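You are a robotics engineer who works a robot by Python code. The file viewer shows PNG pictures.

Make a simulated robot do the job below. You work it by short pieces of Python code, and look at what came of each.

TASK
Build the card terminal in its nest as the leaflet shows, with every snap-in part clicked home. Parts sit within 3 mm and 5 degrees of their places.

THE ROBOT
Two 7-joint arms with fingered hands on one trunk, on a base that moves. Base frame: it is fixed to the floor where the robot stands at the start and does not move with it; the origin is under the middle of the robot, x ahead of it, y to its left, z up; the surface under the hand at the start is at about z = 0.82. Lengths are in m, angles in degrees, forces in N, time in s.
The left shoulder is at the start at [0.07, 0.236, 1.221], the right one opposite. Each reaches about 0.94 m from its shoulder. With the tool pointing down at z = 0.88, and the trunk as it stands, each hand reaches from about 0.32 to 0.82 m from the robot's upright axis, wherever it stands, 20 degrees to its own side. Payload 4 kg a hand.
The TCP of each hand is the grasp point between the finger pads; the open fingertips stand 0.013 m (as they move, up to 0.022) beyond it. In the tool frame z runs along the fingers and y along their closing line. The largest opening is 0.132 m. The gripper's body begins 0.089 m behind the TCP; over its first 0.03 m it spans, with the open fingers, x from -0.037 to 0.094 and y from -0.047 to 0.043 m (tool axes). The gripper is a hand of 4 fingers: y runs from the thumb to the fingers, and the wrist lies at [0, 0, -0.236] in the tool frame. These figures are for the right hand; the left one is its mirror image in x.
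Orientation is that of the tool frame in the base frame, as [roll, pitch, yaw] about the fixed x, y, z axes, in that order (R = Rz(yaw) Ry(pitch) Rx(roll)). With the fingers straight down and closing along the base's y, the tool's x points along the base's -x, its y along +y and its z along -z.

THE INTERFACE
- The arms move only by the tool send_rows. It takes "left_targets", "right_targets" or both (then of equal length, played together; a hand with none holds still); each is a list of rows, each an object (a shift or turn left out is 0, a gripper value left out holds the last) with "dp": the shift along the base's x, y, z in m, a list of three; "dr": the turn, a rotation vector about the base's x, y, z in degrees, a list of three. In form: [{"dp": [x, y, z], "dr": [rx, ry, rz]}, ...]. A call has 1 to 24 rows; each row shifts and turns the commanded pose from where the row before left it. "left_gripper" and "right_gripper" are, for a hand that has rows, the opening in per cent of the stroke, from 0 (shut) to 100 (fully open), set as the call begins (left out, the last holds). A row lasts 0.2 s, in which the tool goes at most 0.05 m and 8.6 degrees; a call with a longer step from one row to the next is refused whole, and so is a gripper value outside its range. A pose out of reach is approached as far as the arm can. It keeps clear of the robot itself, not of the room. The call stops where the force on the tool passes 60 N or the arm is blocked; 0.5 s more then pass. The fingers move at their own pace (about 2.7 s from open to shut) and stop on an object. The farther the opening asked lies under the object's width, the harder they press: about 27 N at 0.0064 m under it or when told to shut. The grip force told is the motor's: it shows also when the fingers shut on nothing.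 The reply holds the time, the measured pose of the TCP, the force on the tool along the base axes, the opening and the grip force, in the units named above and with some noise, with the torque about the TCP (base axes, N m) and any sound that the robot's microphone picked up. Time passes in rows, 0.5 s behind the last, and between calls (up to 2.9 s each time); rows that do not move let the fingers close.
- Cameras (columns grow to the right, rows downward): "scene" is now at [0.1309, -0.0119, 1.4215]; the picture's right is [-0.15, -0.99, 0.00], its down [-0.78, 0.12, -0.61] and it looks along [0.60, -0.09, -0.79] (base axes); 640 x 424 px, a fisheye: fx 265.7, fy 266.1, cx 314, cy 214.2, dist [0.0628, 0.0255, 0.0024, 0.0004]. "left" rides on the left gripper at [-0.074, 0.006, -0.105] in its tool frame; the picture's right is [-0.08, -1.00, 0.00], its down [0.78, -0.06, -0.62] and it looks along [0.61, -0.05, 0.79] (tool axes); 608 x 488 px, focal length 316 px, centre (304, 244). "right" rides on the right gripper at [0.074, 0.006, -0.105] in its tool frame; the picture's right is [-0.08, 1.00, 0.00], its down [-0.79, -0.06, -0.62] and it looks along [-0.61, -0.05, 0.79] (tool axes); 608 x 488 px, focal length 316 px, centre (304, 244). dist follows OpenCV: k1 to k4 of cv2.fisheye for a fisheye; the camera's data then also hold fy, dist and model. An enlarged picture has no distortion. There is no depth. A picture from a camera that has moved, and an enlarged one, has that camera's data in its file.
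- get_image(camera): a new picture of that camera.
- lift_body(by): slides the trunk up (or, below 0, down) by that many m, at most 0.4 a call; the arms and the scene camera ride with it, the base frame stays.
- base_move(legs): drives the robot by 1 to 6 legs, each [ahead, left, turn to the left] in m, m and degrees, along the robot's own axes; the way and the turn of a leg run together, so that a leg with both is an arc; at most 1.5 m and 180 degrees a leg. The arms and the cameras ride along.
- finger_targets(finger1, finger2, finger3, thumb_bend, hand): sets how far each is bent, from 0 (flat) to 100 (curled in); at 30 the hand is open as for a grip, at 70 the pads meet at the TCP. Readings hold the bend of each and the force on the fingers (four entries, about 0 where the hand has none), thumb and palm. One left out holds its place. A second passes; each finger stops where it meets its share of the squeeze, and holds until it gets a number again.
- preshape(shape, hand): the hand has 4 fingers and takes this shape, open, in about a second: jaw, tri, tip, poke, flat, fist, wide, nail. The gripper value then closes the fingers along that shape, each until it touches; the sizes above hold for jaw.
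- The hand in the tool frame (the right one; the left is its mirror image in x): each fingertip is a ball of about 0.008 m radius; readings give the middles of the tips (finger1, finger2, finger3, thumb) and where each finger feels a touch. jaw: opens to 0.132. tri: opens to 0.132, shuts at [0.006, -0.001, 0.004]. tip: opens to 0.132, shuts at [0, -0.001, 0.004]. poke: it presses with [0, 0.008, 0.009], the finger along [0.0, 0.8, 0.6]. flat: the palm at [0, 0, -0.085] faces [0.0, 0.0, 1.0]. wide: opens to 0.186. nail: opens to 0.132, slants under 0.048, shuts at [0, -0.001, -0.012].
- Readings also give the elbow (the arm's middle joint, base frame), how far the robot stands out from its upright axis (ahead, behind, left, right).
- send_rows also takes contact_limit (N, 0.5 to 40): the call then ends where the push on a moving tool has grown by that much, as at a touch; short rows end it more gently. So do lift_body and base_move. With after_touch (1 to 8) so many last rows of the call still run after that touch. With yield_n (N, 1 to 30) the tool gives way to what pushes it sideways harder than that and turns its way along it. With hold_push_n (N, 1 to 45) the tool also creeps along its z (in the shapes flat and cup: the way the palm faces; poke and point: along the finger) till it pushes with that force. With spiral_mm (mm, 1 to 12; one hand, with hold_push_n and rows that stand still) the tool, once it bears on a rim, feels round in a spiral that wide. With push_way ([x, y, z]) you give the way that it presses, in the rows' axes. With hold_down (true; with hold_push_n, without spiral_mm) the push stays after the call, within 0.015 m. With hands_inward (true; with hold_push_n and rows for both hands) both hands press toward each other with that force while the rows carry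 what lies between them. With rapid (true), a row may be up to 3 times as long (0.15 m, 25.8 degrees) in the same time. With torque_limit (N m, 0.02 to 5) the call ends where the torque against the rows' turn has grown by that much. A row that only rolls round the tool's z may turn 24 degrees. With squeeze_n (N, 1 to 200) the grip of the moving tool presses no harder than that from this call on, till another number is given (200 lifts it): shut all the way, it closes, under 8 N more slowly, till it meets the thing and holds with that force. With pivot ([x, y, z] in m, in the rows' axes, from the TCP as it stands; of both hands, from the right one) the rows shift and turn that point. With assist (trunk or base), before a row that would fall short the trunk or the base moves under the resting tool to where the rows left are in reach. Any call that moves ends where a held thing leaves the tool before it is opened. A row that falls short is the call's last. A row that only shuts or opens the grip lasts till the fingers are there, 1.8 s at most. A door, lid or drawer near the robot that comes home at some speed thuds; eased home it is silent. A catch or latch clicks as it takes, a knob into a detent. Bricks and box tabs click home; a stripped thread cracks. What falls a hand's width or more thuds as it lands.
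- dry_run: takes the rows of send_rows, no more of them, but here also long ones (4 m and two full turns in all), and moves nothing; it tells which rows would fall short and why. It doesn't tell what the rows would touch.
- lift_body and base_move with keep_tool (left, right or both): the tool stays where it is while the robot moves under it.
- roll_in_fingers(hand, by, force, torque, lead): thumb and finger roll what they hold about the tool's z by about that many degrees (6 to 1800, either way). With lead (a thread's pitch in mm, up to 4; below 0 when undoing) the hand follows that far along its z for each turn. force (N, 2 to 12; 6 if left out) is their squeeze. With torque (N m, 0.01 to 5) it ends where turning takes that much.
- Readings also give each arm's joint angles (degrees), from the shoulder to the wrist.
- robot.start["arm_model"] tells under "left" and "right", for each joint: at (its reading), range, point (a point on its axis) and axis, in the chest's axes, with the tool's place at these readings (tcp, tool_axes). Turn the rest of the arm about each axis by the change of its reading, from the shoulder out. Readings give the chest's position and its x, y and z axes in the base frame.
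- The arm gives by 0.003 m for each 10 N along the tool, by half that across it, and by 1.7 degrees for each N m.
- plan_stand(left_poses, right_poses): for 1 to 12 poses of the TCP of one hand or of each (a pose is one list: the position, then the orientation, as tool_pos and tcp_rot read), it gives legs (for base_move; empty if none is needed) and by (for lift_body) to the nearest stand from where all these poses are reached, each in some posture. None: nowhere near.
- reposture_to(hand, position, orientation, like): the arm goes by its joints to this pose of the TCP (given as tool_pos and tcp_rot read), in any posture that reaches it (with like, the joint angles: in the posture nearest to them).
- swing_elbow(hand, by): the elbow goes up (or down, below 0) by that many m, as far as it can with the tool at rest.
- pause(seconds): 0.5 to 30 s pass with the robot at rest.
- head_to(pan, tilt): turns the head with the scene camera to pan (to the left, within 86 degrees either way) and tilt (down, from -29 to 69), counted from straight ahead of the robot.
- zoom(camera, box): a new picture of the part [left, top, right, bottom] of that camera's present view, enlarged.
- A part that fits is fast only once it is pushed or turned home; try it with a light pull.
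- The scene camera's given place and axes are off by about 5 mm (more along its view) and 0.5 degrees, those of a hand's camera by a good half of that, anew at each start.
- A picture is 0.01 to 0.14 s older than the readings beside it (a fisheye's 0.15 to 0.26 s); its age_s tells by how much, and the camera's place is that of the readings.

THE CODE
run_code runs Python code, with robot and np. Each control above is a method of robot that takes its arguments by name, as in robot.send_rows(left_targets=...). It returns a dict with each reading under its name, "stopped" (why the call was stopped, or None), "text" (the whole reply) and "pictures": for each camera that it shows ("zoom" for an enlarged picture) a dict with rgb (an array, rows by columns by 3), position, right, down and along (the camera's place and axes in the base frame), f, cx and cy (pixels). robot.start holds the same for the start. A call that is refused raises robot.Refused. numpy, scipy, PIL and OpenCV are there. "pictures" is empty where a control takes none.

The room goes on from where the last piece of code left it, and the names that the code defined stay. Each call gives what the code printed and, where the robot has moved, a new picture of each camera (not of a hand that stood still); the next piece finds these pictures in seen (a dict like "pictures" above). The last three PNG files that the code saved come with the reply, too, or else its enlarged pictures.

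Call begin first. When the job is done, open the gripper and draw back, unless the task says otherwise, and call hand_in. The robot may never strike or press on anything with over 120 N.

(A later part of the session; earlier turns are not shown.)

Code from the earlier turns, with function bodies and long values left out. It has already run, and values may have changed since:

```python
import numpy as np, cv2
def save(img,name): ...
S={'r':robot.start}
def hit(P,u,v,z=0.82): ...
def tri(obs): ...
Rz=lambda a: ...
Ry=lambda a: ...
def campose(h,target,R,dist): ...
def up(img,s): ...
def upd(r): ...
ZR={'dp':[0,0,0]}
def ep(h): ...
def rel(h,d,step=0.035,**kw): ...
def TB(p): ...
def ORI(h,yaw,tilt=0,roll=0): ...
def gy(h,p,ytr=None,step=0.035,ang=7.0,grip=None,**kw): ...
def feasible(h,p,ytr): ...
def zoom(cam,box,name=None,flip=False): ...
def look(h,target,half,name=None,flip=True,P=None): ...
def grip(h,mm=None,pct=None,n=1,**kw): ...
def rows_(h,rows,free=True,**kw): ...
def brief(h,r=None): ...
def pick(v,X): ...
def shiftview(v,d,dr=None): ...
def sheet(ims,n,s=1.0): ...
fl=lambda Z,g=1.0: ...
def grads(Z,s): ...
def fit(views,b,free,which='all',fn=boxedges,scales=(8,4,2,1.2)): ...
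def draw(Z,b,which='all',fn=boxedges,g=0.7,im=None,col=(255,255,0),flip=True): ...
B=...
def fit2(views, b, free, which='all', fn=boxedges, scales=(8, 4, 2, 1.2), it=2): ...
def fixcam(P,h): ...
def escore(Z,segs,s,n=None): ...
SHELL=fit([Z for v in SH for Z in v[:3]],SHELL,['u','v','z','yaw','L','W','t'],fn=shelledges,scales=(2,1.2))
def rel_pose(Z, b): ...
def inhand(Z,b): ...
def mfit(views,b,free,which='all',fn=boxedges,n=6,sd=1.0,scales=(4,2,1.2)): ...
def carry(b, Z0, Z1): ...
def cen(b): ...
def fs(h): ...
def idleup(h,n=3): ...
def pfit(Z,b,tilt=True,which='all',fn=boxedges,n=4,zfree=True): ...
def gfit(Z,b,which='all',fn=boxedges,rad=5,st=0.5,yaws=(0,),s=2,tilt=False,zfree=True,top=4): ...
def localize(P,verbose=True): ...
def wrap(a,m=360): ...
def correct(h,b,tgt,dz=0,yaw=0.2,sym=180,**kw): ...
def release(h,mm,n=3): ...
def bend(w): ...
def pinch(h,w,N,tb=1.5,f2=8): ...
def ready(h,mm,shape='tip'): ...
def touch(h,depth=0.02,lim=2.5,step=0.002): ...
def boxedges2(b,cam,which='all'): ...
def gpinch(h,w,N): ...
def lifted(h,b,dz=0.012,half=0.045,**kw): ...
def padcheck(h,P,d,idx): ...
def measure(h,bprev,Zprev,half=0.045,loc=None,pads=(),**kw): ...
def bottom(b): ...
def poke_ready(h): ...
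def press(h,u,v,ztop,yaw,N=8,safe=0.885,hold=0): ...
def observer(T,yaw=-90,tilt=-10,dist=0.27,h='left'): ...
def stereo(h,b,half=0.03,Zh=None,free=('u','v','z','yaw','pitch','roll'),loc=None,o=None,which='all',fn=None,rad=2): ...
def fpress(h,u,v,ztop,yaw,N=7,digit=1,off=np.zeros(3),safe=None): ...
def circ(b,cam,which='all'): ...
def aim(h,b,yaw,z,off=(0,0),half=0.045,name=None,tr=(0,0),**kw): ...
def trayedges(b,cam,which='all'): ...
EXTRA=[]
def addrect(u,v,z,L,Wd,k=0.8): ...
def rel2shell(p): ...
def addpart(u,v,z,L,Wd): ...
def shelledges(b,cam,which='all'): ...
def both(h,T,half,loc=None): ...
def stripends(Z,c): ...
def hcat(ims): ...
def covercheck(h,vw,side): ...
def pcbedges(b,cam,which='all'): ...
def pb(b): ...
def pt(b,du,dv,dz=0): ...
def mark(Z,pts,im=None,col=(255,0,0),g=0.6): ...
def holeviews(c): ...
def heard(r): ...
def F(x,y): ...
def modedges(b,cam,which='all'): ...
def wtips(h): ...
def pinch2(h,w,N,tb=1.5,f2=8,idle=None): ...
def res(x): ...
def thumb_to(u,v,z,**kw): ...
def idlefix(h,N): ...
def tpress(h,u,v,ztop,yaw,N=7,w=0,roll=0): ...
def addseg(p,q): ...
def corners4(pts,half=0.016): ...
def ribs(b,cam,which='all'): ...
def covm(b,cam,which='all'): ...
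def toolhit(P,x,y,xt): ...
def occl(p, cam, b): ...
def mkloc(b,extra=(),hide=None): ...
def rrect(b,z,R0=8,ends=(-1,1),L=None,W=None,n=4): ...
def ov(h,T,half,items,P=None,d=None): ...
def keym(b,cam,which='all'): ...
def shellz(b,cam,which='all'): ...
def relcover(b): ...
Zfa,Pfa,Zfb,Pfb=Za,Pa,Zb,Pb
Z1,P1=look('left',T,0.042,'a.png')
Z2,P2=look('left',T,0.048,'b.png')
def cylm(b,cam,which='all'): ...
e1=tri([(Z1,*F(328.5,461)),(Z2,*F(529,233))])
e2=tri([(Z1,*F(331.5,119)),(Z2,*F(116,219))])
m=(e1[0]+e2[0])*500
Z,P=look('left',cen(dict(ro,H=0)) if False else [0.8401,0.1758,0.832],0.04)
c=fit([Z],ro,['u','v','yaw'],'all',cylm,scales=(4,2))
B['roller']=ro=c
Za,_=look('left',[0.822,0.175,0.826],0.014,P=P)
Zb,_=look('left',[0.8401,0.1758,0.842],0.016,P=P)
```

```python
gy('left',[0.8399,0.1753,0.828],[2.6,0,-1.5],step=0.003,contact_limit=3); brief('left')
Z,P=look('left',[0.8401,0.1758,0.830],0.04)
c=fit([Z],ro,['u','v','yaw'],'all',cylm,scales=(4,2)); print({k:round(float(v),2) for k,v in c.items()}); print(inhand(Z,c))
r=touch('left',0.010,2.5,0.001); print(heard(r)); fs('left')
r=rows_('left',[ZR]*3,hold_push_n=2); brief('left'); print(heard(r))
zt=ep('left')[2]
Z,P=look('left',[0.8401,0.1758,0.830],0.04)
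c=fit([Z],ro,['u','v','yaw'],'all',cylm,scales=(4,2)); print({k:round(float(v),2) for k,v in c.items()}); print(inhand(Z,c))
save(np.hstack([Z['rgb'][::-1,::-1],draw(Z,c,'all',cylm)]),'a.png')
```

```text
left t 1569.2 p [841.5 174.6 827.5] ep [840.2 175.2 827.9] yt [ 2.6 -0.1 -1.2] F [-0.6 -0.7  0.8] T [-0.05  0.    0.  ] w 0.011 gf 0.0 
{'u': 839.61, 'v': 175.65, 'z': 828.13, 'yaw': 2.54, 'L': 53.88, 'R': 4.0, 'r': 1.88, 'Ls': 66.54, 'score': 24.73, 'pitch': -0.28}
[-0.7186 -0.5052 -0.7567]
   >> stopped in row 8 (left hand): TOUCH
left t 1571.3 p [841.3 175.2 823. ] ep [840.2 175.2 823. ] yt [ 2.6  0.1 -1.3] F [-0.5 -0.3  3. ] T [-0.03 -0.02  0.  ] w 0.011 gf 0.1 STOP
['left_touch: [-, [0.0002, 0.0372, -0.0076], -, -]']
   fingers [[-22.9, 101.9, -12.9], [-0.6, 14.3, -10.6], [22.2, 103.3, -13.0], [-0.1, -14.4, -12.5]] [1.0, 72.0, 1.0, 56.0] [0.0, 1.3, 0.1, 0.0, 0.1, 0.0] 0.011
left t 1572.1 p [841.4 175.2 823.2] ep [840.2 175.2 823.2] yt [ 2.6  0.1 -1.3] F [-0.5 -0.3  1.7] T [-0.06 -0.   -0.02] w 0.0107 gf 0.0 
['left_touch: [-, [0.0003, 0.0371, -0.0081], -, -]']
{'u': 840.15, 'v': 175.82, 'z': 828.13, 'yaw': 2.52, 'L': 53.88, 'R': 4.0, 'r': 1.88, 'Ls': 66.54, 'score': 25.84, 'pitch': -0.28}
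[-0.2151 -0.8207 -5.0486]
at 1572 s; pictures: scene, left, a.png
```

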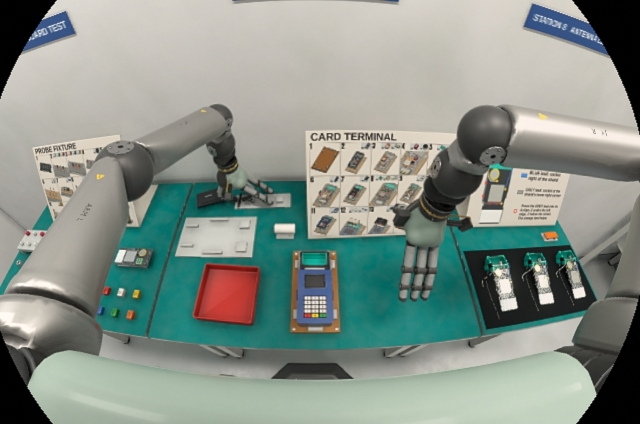

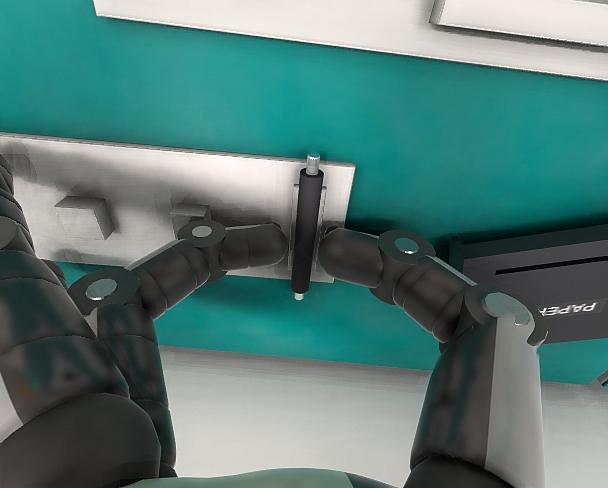

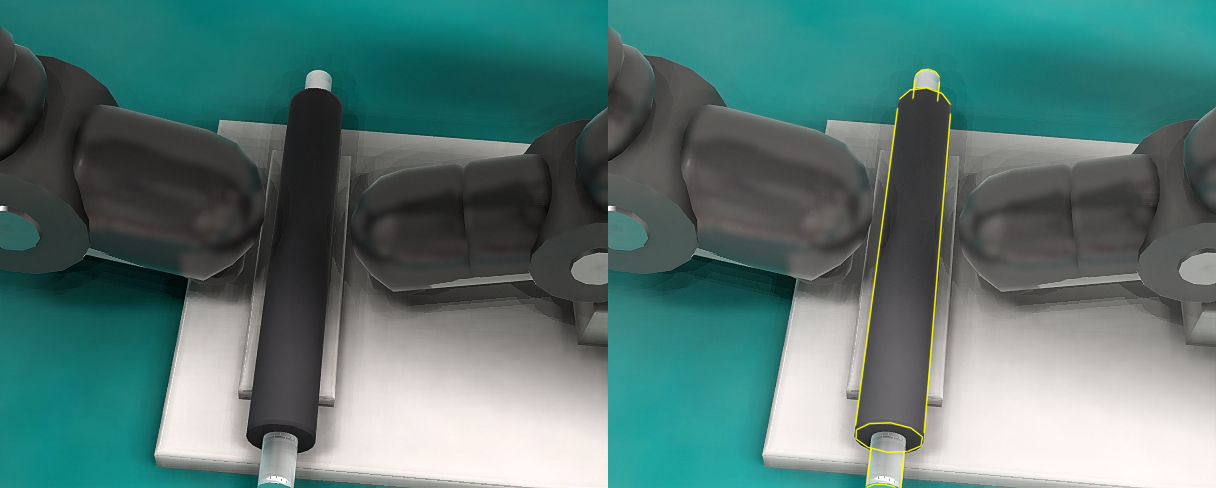

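```python
rows_('left',[{'dp':[0,0.0004,0.0005]}]+[ZR]*2); brief('left')
r=rows_('left',[ZR]*4,left_gripper=0.3,squeeze_n=4); brief('left'); fs('left'); print(heard(r))
Z,P=look('left',[0.8401,0.1758,0.830],0.04)
c=fit([Z],ro,['u','v','yaw'],'all',cylm,scales=(4,2)); print({k:round(float(v),2) for k,v in c.items()}); print(inhand(Z,c))
save(np.hstack([Z['rgb'][::-1,::-1],draw(Z,c,'all',cylm)]),'a.png')
```

```text
left t 1572.9 p [841.3 175.1 822.9] ep [840.2 175.6 823.7] yt [ 2.6  0.1 -1.3] F [0.6 0.9 1.3] T [-0.01 -0.02 -0.02] w 0.0119 gf 0.1 
left t 1574.6 p [841.1 174.2 823. ] ep [840.2 175.6 823.7] yt [ 2.5  0.  -1.6] F [-0.4 -1.4  3. ] T [-0.27  0.03 -0.01] w 0.0026 gf 4.2 
   fingers [[-23.4, 91.9, -4.2], [0.5, 8.4, -11.5], [22.2, 92.0, -3.1], [-0.1, -12.0, -13.2]] [13.0, 74.0, 13.0, 89.0] [1.8, 2.2, 1.2, 0.1, 2.6, 0.0] 0.0026
['left_touch: [[-0.0226, 0.0911, 0.0025], [-0.0002, 0.0016, -0.0072], [0.023, 0.0906, 0.0034], [0.0, -0.0045, -0.0065]]']
{'u': 840.76, 'v': 176.39, 'z': 828.13, 'yaw': 2.47, 'L': 53.88, 'R': 4.0, 'r': 1.88, 'Ls': 66.54, 'score': 25.63, 'pitch': -0.28}
[ 0.0649 -1.2783 -4.5202]
at 1575 s; pictures: scene, left, a.png
```

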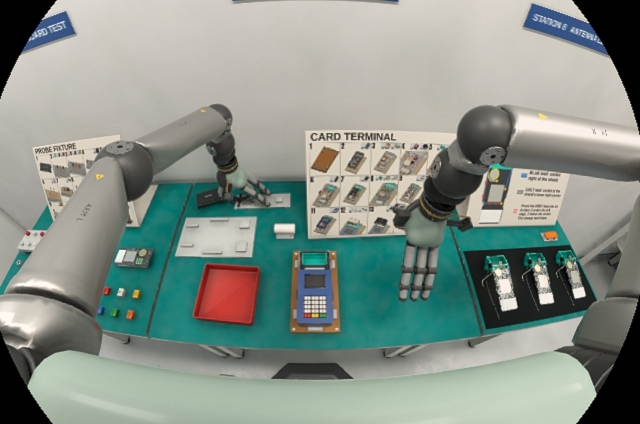

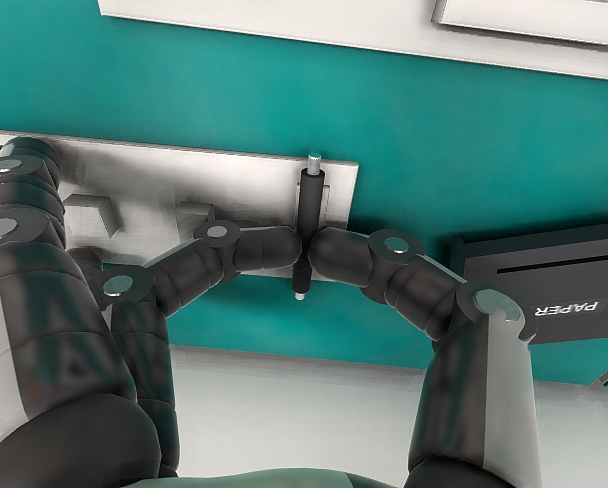

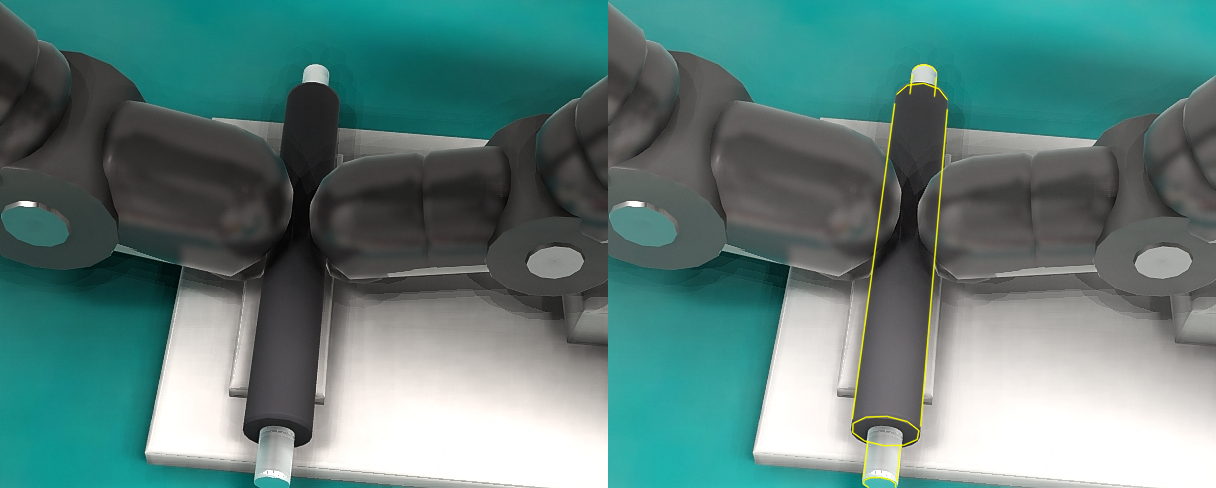

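```python
Z0=Z; c0=c
r=rel('left',[0,0,0.004],step=0.001); brief('left'); fs('left'); print(heard(r))
for i in range(2):
    Z,P=look('left',[0.8401,0.1758,0.833],0.04)
    c1=fit([Z],carry(c0,Z0,Z),['v','z','yaw','pitch'],'all',cylm,scales=(6,4,2)); print(pb(c1),inhand(Z,c1))
    if i==0: upd(robot.pause(seconds=3)); fs('left'); print(heard(S['r']))
save(np.hstack([Z['rgb'][::-1,::-1],draw(Z,c1,'all',cylm)]),'a.png')
```

```text
left t 1575.9 p [839.8 174.7 825.6] ep [840.1 175.3 827. ] yt [ 2.6  0.  -1.3] F [-0.1 -0.4 -0.2] T [-0.09  0.    0.01] w 0.0026 gf 3.7 
   fingers [[-23.2, 89.0, -1.5], [0.5, 8.4, -11.5], [23.3, 89.2, -1.0], [-0.1, -12.0, -13.2]] [16.0, 74.0, 15.0, 89.0] [0.5, 2.3, 0.4, 0.0, 2.4, 0.1] 0.0026
['left_touch: [[-0.0236, 0.0894, 0.0049], [0.0005, 0.0012, -0.0066], [0.0233, 0.0894, 0.0053], [0.0011, -0.0049, -0.0068]]']
{'u': 839.64, 'v': 176.92, 'z': 830.61, 'yaw': 2.56, 'R': 4.0, 'r': 1.88, 'Ls': 66.54, 'score': 23.29, 'pitch': -0.89, 'roll': 0.32} [ 0.0641 -1.2602 -4.4353]
   fingers [[-23.2, 89.0, -1.5], [0.5, 8.4, -11.5], [23.3, 89.2, -1.0], [-0.1, -12.0, -13.2]] [16.0, 74.0, 16.0, 89.0] [0.5, 2.4, 0.5, 0.1, 2.5, 0.0] 0.0026
['left_touch: [[-0.0228, 0.0889, 0.005], [0.0005, 0.0017, -0.0067], [0.023, 0.0885, 0.004], [-0.0002, -0.0053, -0.0059]]']
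{'u': 839.68, 'v': 176.68, 'z': 830.63, 'yaw': 2.55, 'R': 4.0, 'r': 1.88, 'Ls': 66.54, 'score': 22.78, 'pitch': -1.08, 'roll': 0.31} [ 0.0645 -1.2689 -4.341 ]
at 1579 s; pictures: scene, left, a.png
```

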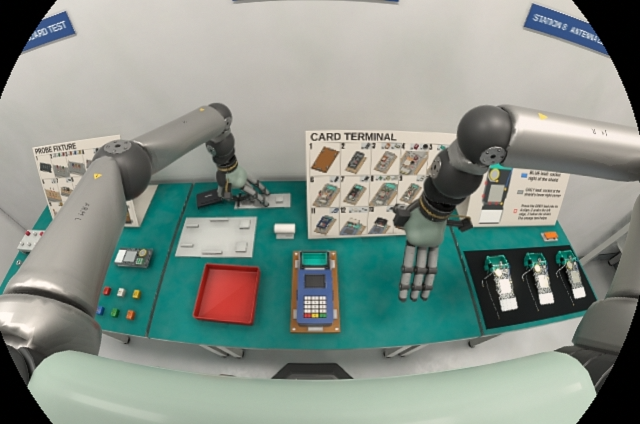

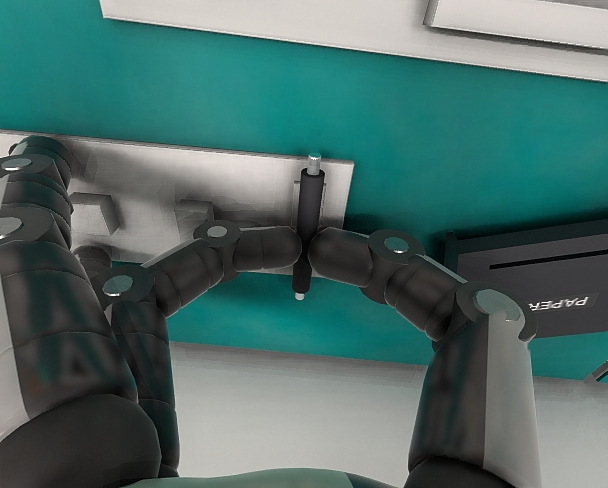

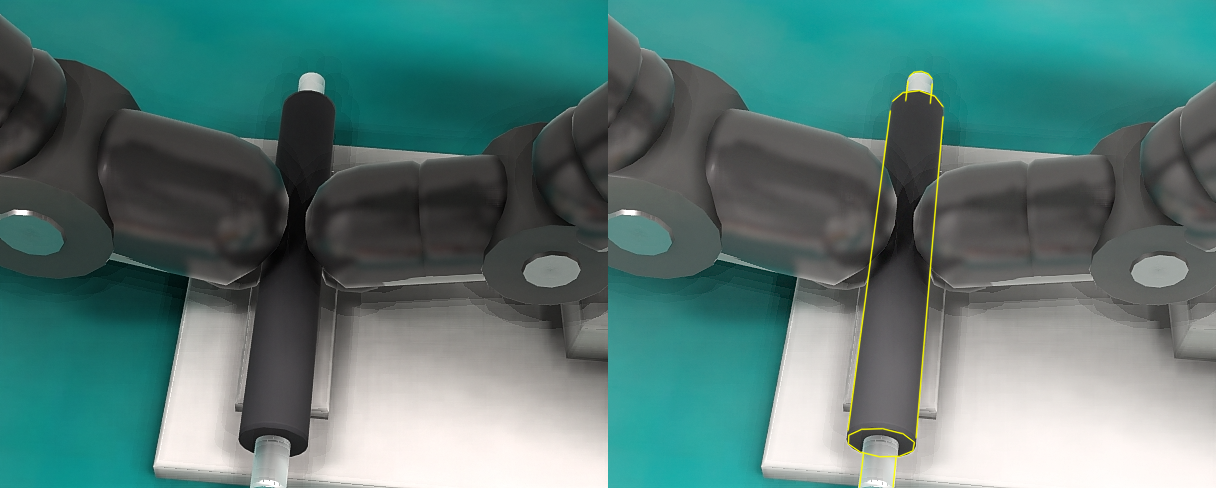

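```python
def ends():
    a=zoom('left',[294,143,334,175],None,False); b=zoom('left',[280,280,320,312],None,False); return np.hstack([a['rgb'],b['rgb']])
A=ends(); upd(robot.pause(seconds=8)); fs('left'); print(heard(S['r'])); Bm=ends()
save(np.vstack([A,Bm]),'a.png')
Z,P=look('left',[0.8401,0.1758,0.833],0.04)
c1=fit([Z],c1,['v','z','yaw','pitch'],'all',cylm,scales=(4,2)); print(pb(c1),inhand(Z,c1))
```

```text
fingers [[-23.3, 88.5, -2.6], [0.6, 8.5, -11.2], [23.0, 88.7, -1.6], [0.6, -10.5, -13.0]] [17.0, 74.0, 17.0, 90.0] [0.5, 2.5, 0.5, 0.0, 2.8, 0.1] 0.0027
['left_touch: [[-0.0225, 0.0875, 0.005], [0.0004, 0.003, -0.0071], [0.0225, 0.0883, 0.0053], [0.0001, -0.0044, -0.0061]]']
{'u': 839.68, 'v': 176.46, 'z': 831.23, 'yaw': 2.55, 'R': 4.0, 'r': 1.88, 'Ls': 66.54, 'score': 23.86, 'pitch': -0.46, 'roll': 0.31} [ 0.0172 -0.8557 -4.7534]
at 1587 s; pictures: scene, a.png
```

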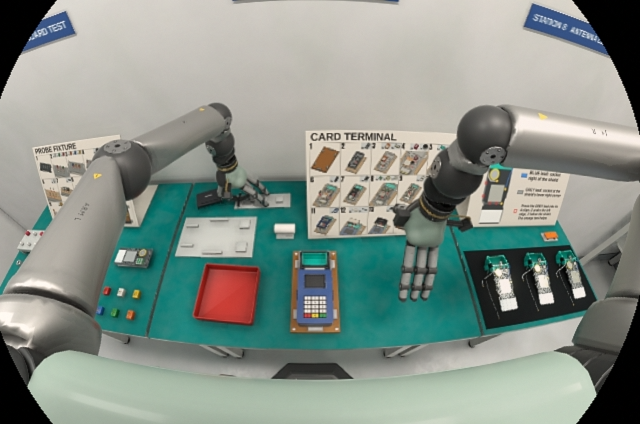

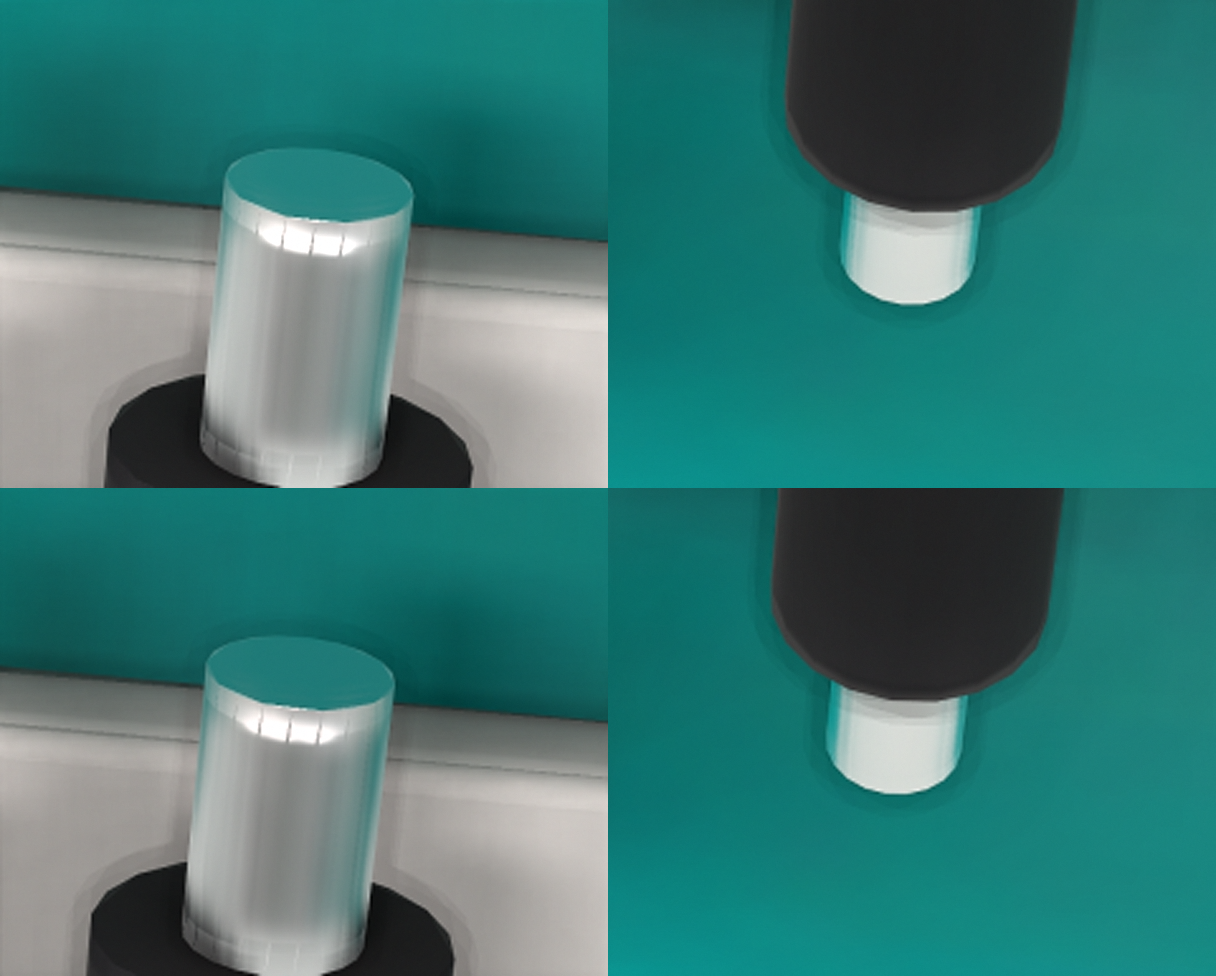

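```python
Z0,b0=Z,c1
gy('left',[0.840,0.175,0.85],[2.6,0,-2],step=0.005); fs('left')
gy('left',[0.83,0.17,0.885],[2.6,0,-10],step=0.012,ang=4)
for p,y in [([0.73,0.10,0.895],-40),([0.64,0.01,0.895],-80),([0.5946,-0.0664,0.885],-89.8)]:
    ok=feasible('left',p,[y,0,-17]); print(p,y,ok)
    if not ok[0]: break
    gy('left',p,[y,0,-17],step=0.02,ang=5); fs('left')
brief('left'); print(heard(S['r']))
T=np.array([0.60,-0.0668,0.865])
for yaw,tilt,dist in [(90,-25,0.30),(100,-25,0.30),(90,-15,0.30)]:
    p=campose('right',T,ORI('right',yaw,tilt),dist); ok=feasible('right',p,[yaw,tilt]); print(yaw,tilt,p.round(3),ok[0])
    if ok[0]: gy('right',p,[yaw,tilt],step=0.02); break
Zr,Pr=look('right',[0.60,-0.0668,0.872],0.06,'a.png')
Zl,Pl=look('left',[0.5946,-0.0668,0.875],0.05,'b.png')
```

```text
fingers [[-23.3, 86.2, -0.6], [0.6, 8.5, -11.2], [22.8, 87.2, -0.4], [0.6, -10.5, -13.0]] [18.0, 74.0, 17.0, 90.0] [0.0, 2.7, 0.0, 0.1, 2.8, 0.0] 0.0027
[0.73, 0.1, 0.895] -40 (True, 'every row is in reach')
   fingers [[-23.3, 86.2, -0.6], [0.6, 8.5, -11.2], [22.8, 87.2, -0.4], [0.6, -10.5, -13.0]] [18.0, 74.0, 18.0, 90.0] [0.0, 2.5, 0.0, 0.1, 2.8, 0.1] 0.0027
[0.64, 0.01, 0.895] -80 (True, 'every row is in reach')
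   fingers [[-23.3, 86.2, -0.6], [0.6, 8.5, -11.2], [22.8, 87.2, -0.4], [0.6, -10.5, -13.0]] [18.0, 74.0, 18.0, 90.0] [0.0, 2.6, 0.1, 0.1, 2.9, 0.0] 0.0027
[0.5946, -0.0664, 0.885] -89.8 (True, 'every row is in reach')
   fingers [[-23.3, 86.2, -0.6], [0.6, 8.5, -11.2], [22.8, 87.2, -0.4], [0.6, -10.5, -13.0]] [18.0, 74.0, 18.0, 90.0] [0.0, 2.7, 0.1, 0.0, 2.8, 0.0] 0.0027
left t 1596.9 p [594.6 -66.1 882.4] ep [594.6 -66.3 884.2] yt [-89.9   0.1 -17.2] F [ 0.3  0.  -0.9] T [ 0.01 -0.03  0.02] w 0.0027 gf 4.2 
['left_touch: [-, [-0.0002, 0.0032, -0.0066], -, [-0.0008, -0.0043, -0.0045]]']
90 -25 [ 0.591 -0.222  0.939] True
at 1599 s; pictures: scene, right, left, a.png, b.png
```

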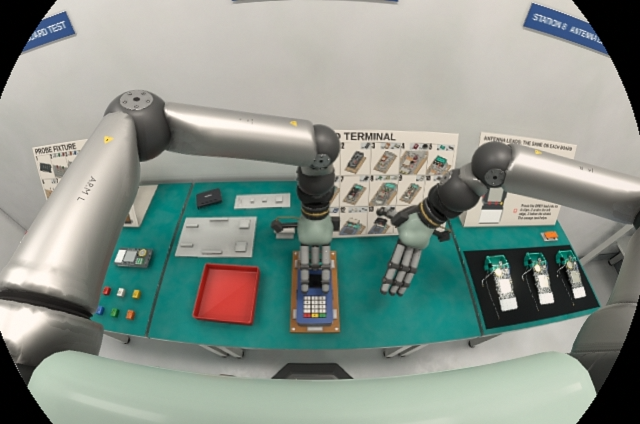

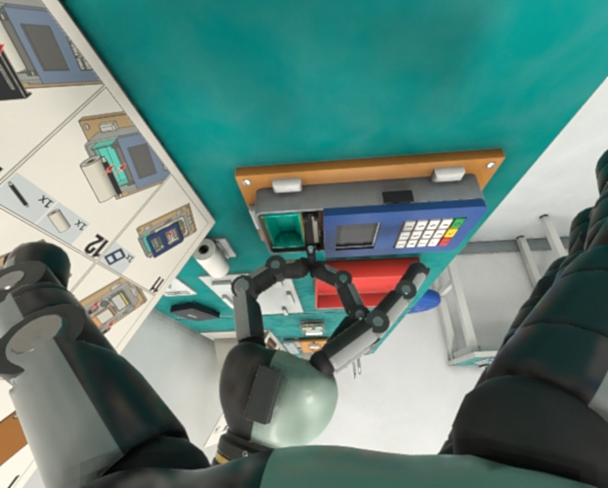

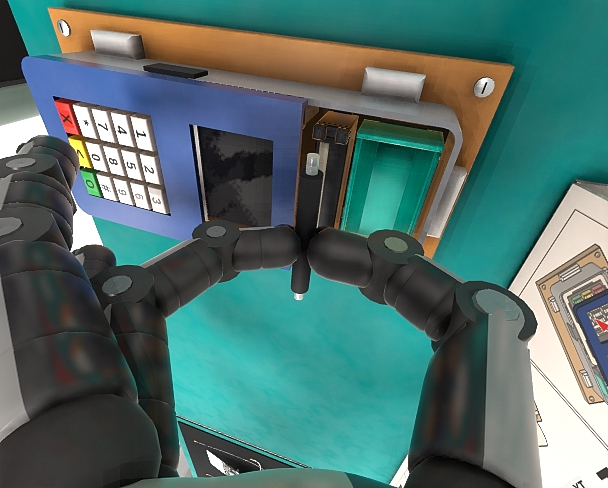

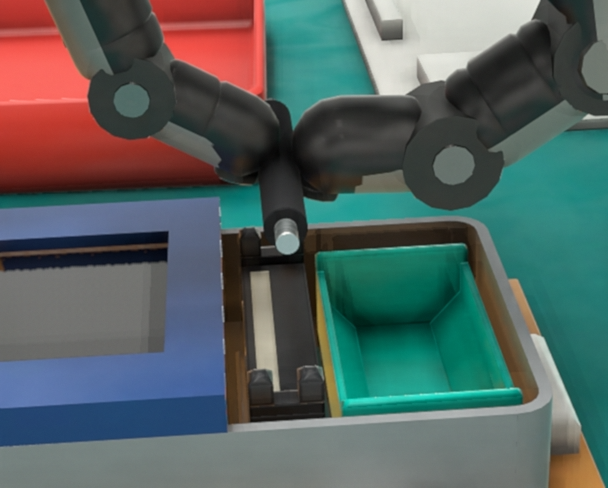

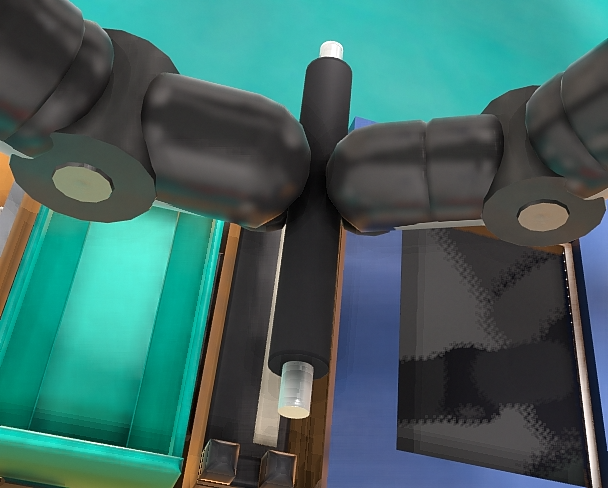

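```python
def shellfar(b,cam,which='all'):
    out=[]; L,W=b['L']/2,b['W']/2
    for s in (-1,1):
        for o in (0,2.6):
            for a0,a1 in ((42,64),(64,88)): out.append((pt(b,a0,s*(W-o)),pt(b,a1,s*(W-o))))
            out.append((pt(b,L-o,0),pt(b,L-o,s*32)))
    R=Rz(b['yaw']); cc=np.array([b['u'],b['v'],b['z']])
    for p,q in EXTRA[8:12]+EXTRA[16:18]+EXTRA[24:28]: out.append(((cc+R@np.array(p))/1000,(cc+R@np.array(q))/1000))
    return out
for Z_,P_ in ((Zfa,Pfa),(Zfb,Pfb)):
    s=gfit(P_,SHELL,fn=shellfar,rad=2,s=1.2,top=3); s=fit([P_],dict(s,yaw=SHELL['yaw']),['u','v','z'],fn=shellfar,scales=(0.8,)); d=cen(SHELL)-cen(s); print((d*1000).round(2),s['score']); shiftview([Z_,P_],d)
cvp=fit([Pfa,Pfb],B['cover_placed'],['u','v','z','yaw'],'top',covm,scales=(1.5,1)); print({k:round(float(cvp[k]),2) for k in ('u','v','z','yaw','score')})
ims=[]
for Z_ in (Zfa,Zfb):
    ims.append(draw(Z_,SHELL,'all',lambda b,c,w:shellfar(b,c)+covm(cvp,c,'top')))
save(np.hstack(ims),'a.png')
save(np.vstack([np.hstack([up(Zfa['rgb'][::-1,::-1][30:110,295:415],5),up(Zfa['rgb'][::-1,::-1][398:478,268:388],5)]),np.hstack([up(Zfb['rgb'][::-1,::-1][140:250,70:190],5),up(Zfb['rgb'][::-1,::-1][160:270,435:555],5)])]),'b.png')
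```

```text
[-0.83 -0.4  -1.31] 29.752914750619468
[-0.45 -0.62  0.54] 26.203201186968403
{'u': 515.55, 'v': -66.93, 'z': 863.83, 'yaw': -0.03, 'score': 24.95}
at 1599 s; pictures: a.png, b.png
```

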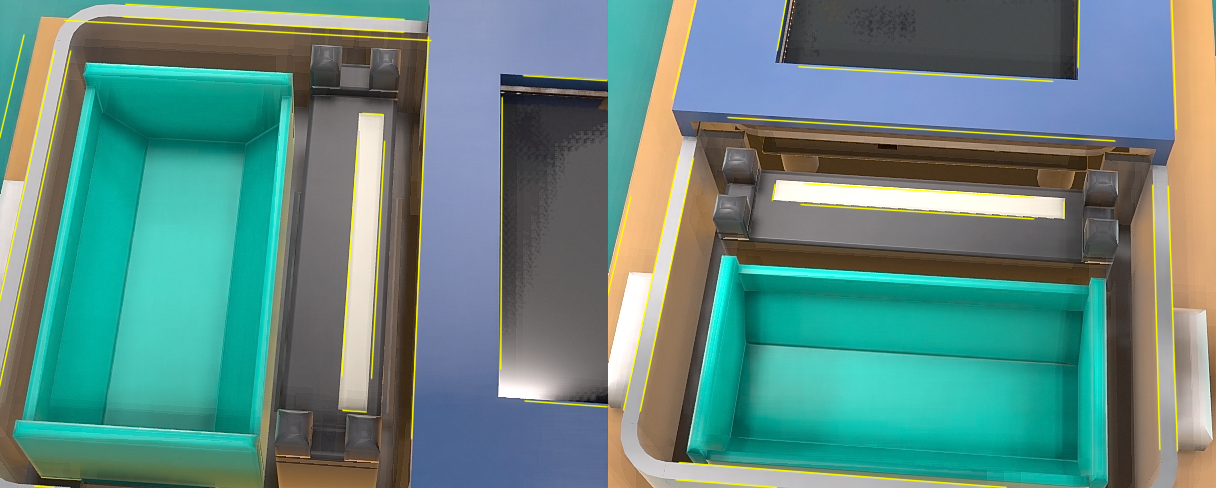

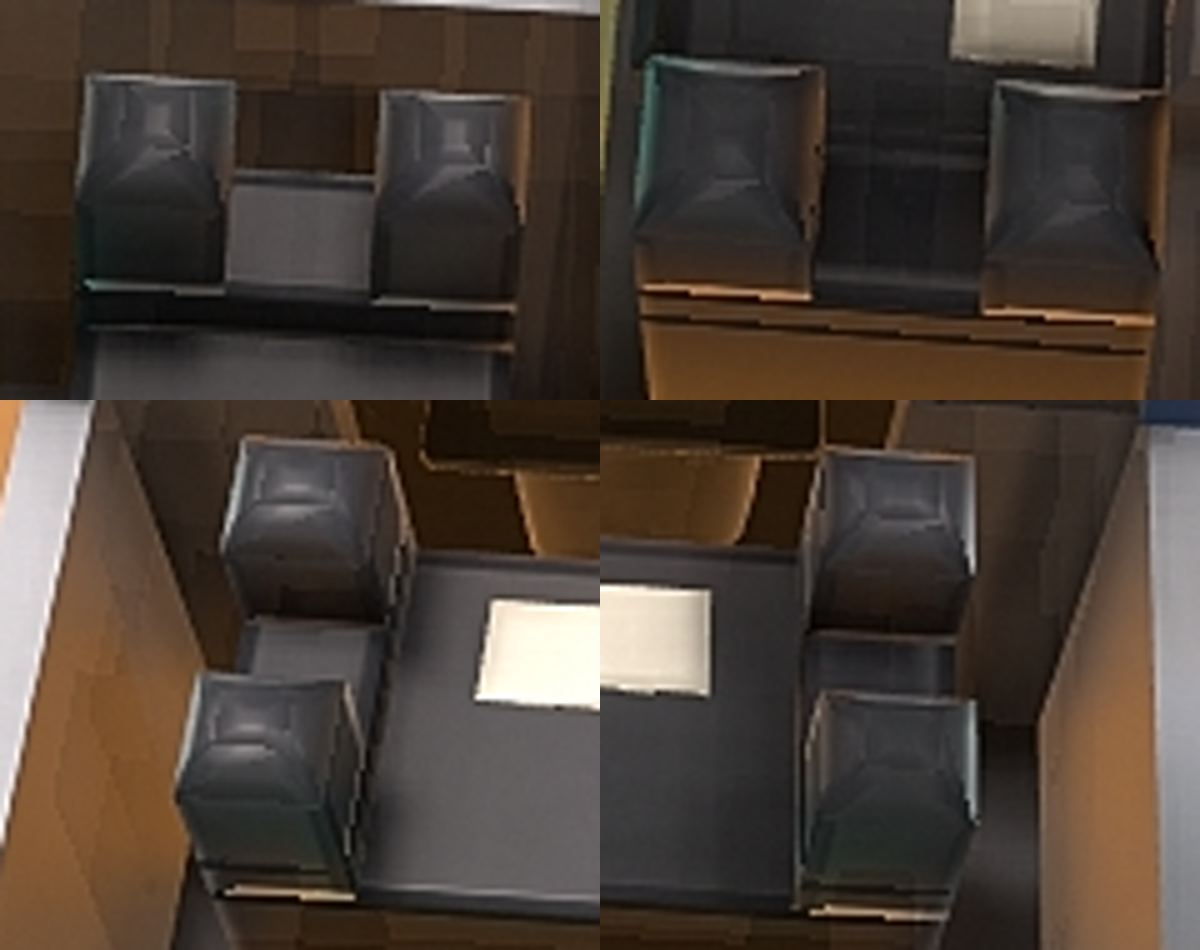

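```python
ap={'RF':((295+158/5,30+122/5),(70+265/5,140+(722-400)/5)),'RN':((295+458/5,30+134/5),(70+297/5,140+(486-400)/5)),
    'LF':((268+(730-600)/5,398+150/5),(435+(898-600)/5,160+(745-400)/5)),'LN':((268+(1080-600)/5,398+178/5),(435+(898-600)/5,160+(492-400)/5))}
FK={k:tri([(Zfa,*F(*a)),(Zfb,*F(*b))]) for k,(a,b) in ap.items()}
for k in FK: print(k,FK[k])
r=gy('left',[0.5935,-0.0664,0.866],[-89.8,0,-17],step=0.004,contact_limit=2.5); brief('left'); print(heard(r))
Zr,Pr=look('right',[0.5946,-0.0668,0.865],0.03)
Zl,Pl=look('left',[0.5946,-0.0668,0.865],0.055)
b=carry(b0,Z0,Zl); print(pb(b))
c=fit([Zl,Zr],b,['u','v','z','yaw','pitch'],'all',cylm,scales=(8,4,2)); print(pb(c),inhand(Zl,c))
fk=lambda b,cam,w:[(FK[a][0],FK[e][0]) for a,e in (('RF','RN'),('LF','LN'))]
save(np.hstack([draw(Z,c,'all',lambda b,cam,w:cylm(b,cam,w)+fk(b,cam,w)) for Z in (Zl,Zr)]),'a.png')
save(np.hstack([Z['rgb'][::-1,::-1] for Z in (Zl,Zr)]),'b.png')
```

```text
RF (array([ 0.5994, -0.0965,  0.8615]), [[0.0, -0.1], [0.0, 0.0]])
RN (array([ 0.5901, -0.097 ,  0.8611]), [[-0.0, 0.0], [-0.0, -0.0]])
LF (array([ 0.5992, -0.0361,  0.8608]), [[-0.7, 0.7], [-0.6, -0.6]])
LN (array([ 0.5899, -0.036 ,  0.861 ]), [[-1.2, 1.4], [-1.1, -1.1]])
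left t 1600.5 p [592.5 -65.9 867. ] ep [593.3 -66.3 866.2] yt [-89.9   0.2 -16.9] F [ 0.4  0.2 -0.5] T [ 0.   -0.02  0.02] w 0.0027 gf 3.9 
['left_touch: [-, [0.0003, 0.0027, -0.0064], -, [0.0002, -0.0041, -0.0047]]']
{'u': 594.69, 'v': -66.11, 'z': 870.74, 'yaw': -89.73, 'R': 4.0, 'r': 1.88, 'Ls': 66.54, 'score': 23.86, 'pitch': -0.44, 'roll': -15.2}
{'u': 594.28, 'v': -65.89, 'z': 871.23, 'yaw': -90.67, 'R': 4.0, 'r': 1.88, 'Ls': 66.54, 'score': 19.71, 'pitch': -0.12, 'roll': -15.2} [-0.2056 -0.325  -5.1049]
at 1601 s; pictures: scene, left, a.png, b.png
```

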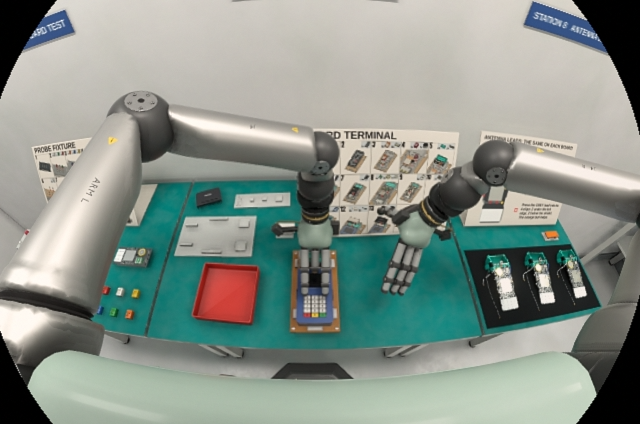

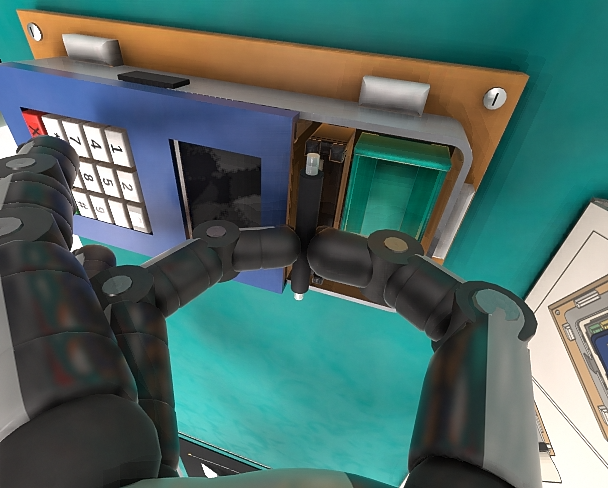

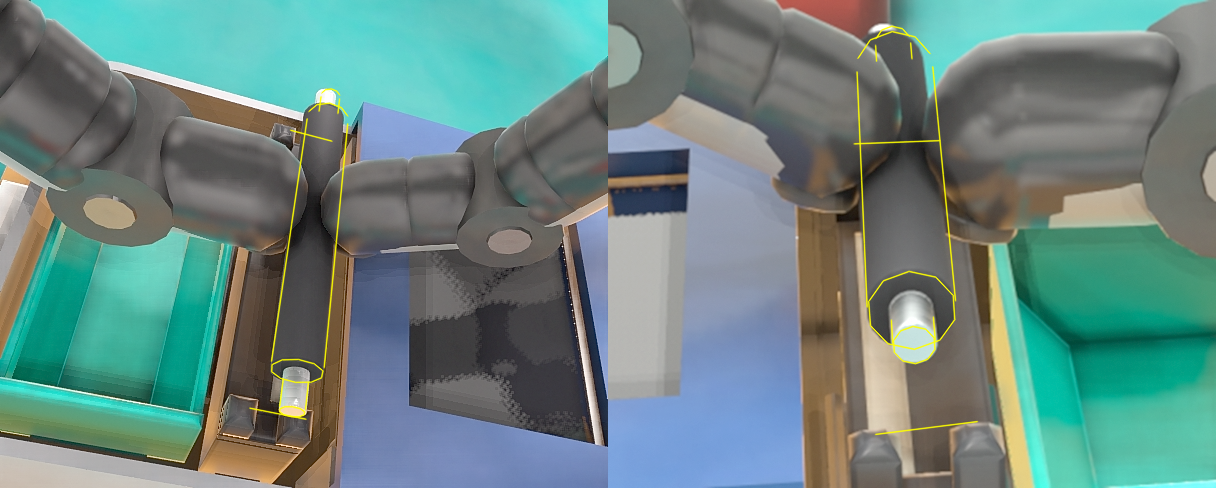

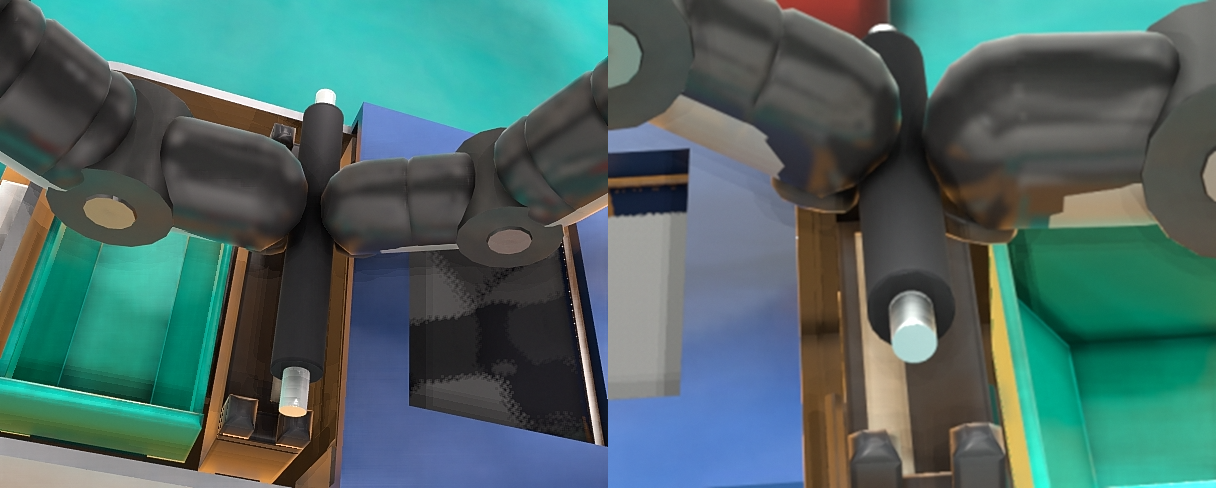

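```python
r=rows_('left',[{'dp':[0.0011,-0.0004,-0.002]},{'dp':[0,0,-0.002]}]+[ZR]*2,contact_limit=2.5); brief('left')
r=touch('left',0.009,2.0,0.001); print(heard(r)); fs('left')
Zr,Pr=look('right',[0.5946,-0.08,0.860],0.03)
Zl,Pl=look('left',[0.5946,-0.05,0.860],0.035)
save(np.hstack([Z['rgb'][::-1,::-1] for Z in (Zl,Zr)]),'b.png')
Zr,Pr=look('right',[0.58,-0.0668,0.865],0.09,'a.png')
```

```text
left t 1601.5 p [593.  -66.8 864.1] ep [594.1 -66.7 862.6] yt [-89.8   0.2 -16.8] F [-0.1 -0.7  0.5] T [-0.01  0.01  0.01] w 0.0027 gf 4.1 
   >> stopped in row 8 (left hand): TOUCH
left t 1603.6 p [594.6 -66.2 856.8] ep [594.1 -66.7 856.8] yt [-89.8   0.2 -16.8] F [0.4 0.1 1.8] T [-0.02  0.03 -0.01] w 0.0031 gf 4.0 STOP
['left_touch: [-, [-0.0006, 0.0062, -0.0068], -, [-0.0008, -0.0042, -0.0062]]']
   fingers [[-23.3, 86.2, -0.6], [0.6, 8.5, -11.2], [22.8, 87.2, -0.4], [0.6, -10.5, -13.0]] [18.0, 74.0, 18.0, 90.0] [0.0, 4.2, 0.0, 0.1, 2.9, 0.0] 0.0031
at 1604 s; pictures: scene, left, b.png, a.png
```

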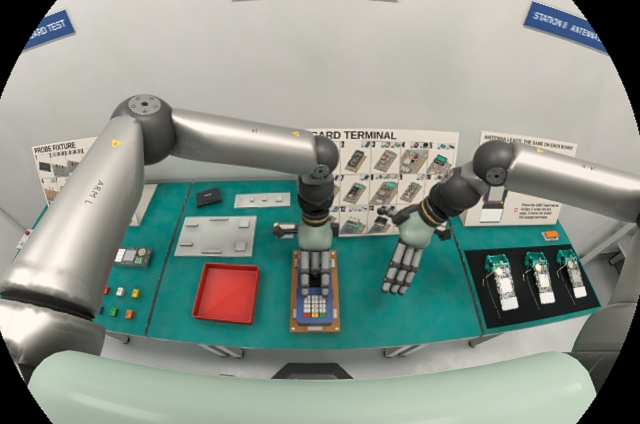

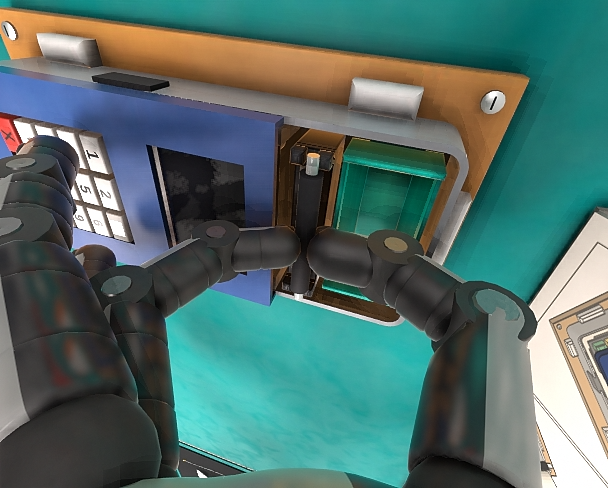

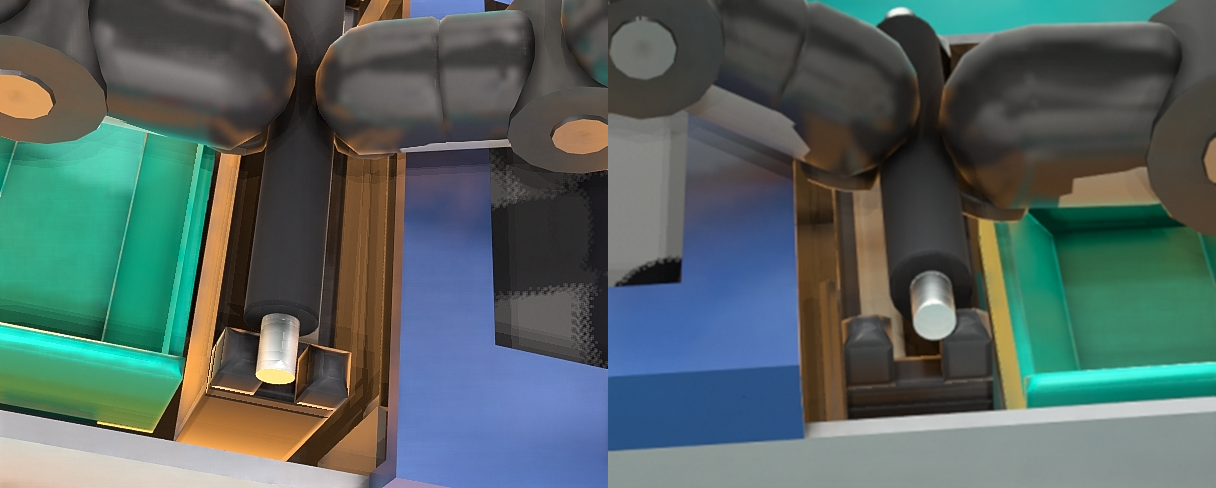

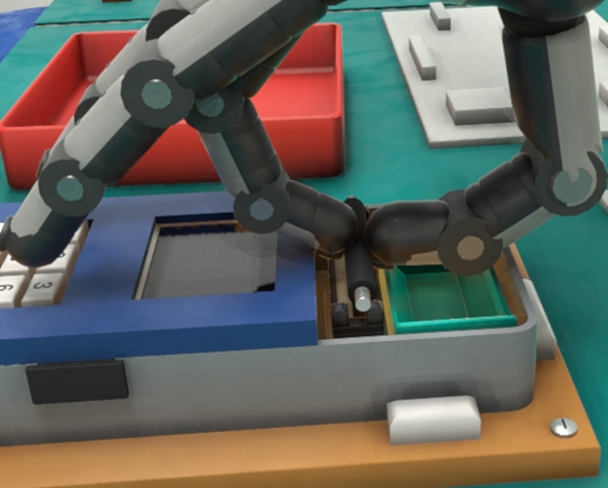

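```python
r=rows_('left',[{'dp':[-0.0008,0,0.0007]}]+[ZR]*2); brief('left'); fs('left')
r=grip('left',9,n=3); print(heard(r)); fs('left'); brief('left')
Zr,Pr=look('right',[0.5946,-0.08,0.860],0.03)
Zl,Pl=look('left',[0.5946,-0.05,0.860],0.035)
save(np.hstack([Z['rgb'][::-1,::-1] for Z in (Zl,Zr)]),'b.png')
```

```text
left t 1604.3 p [593.4 -66.3 858.2] ep [593.3 -66.7 857.5] yt [-89.8   0.2 -16.8] F [ 0.5 -0.2  1.1] T [-0.01  0.02  0.01] w 0.0031 gf 4.1 
   fingers [[-23.3, 86.2, -0.6], [0.6, 8.5, -11.2], [22.8, 87.2, -0.4], [0.6, -10.5, -13.0]] [18.0, 74.0, 18.0, 90.0] [0.1, 3.6, 0.0, 0.0, 3.2, 0.1] 0.0031
['left_touch: [-, [0.0001, 0.0106, -0.0038], -, -]']
   fingers [[-23.3, 86.2, -0.6], [0.3, 11.4, -10.8], [22.8, 87.2, -0.4], [0.4, -13.2, -13.0]] [18.0, 73.0, 18.0, 90.0] [0.0, 0.7, 0.0, 0.1, 0.1, 0.0] 0.0079
left t 1605.7 p [593.4 -66.3 858.3] ep [593.3 -66.7 857.5] yt [-89.8   0.2 -16.8] F [1.2 0.  0.3] T [-0.02  0.01  0.  ] w 0.0079 gf 0.2
at 1606 s; pictures: scene, left, b.png
```

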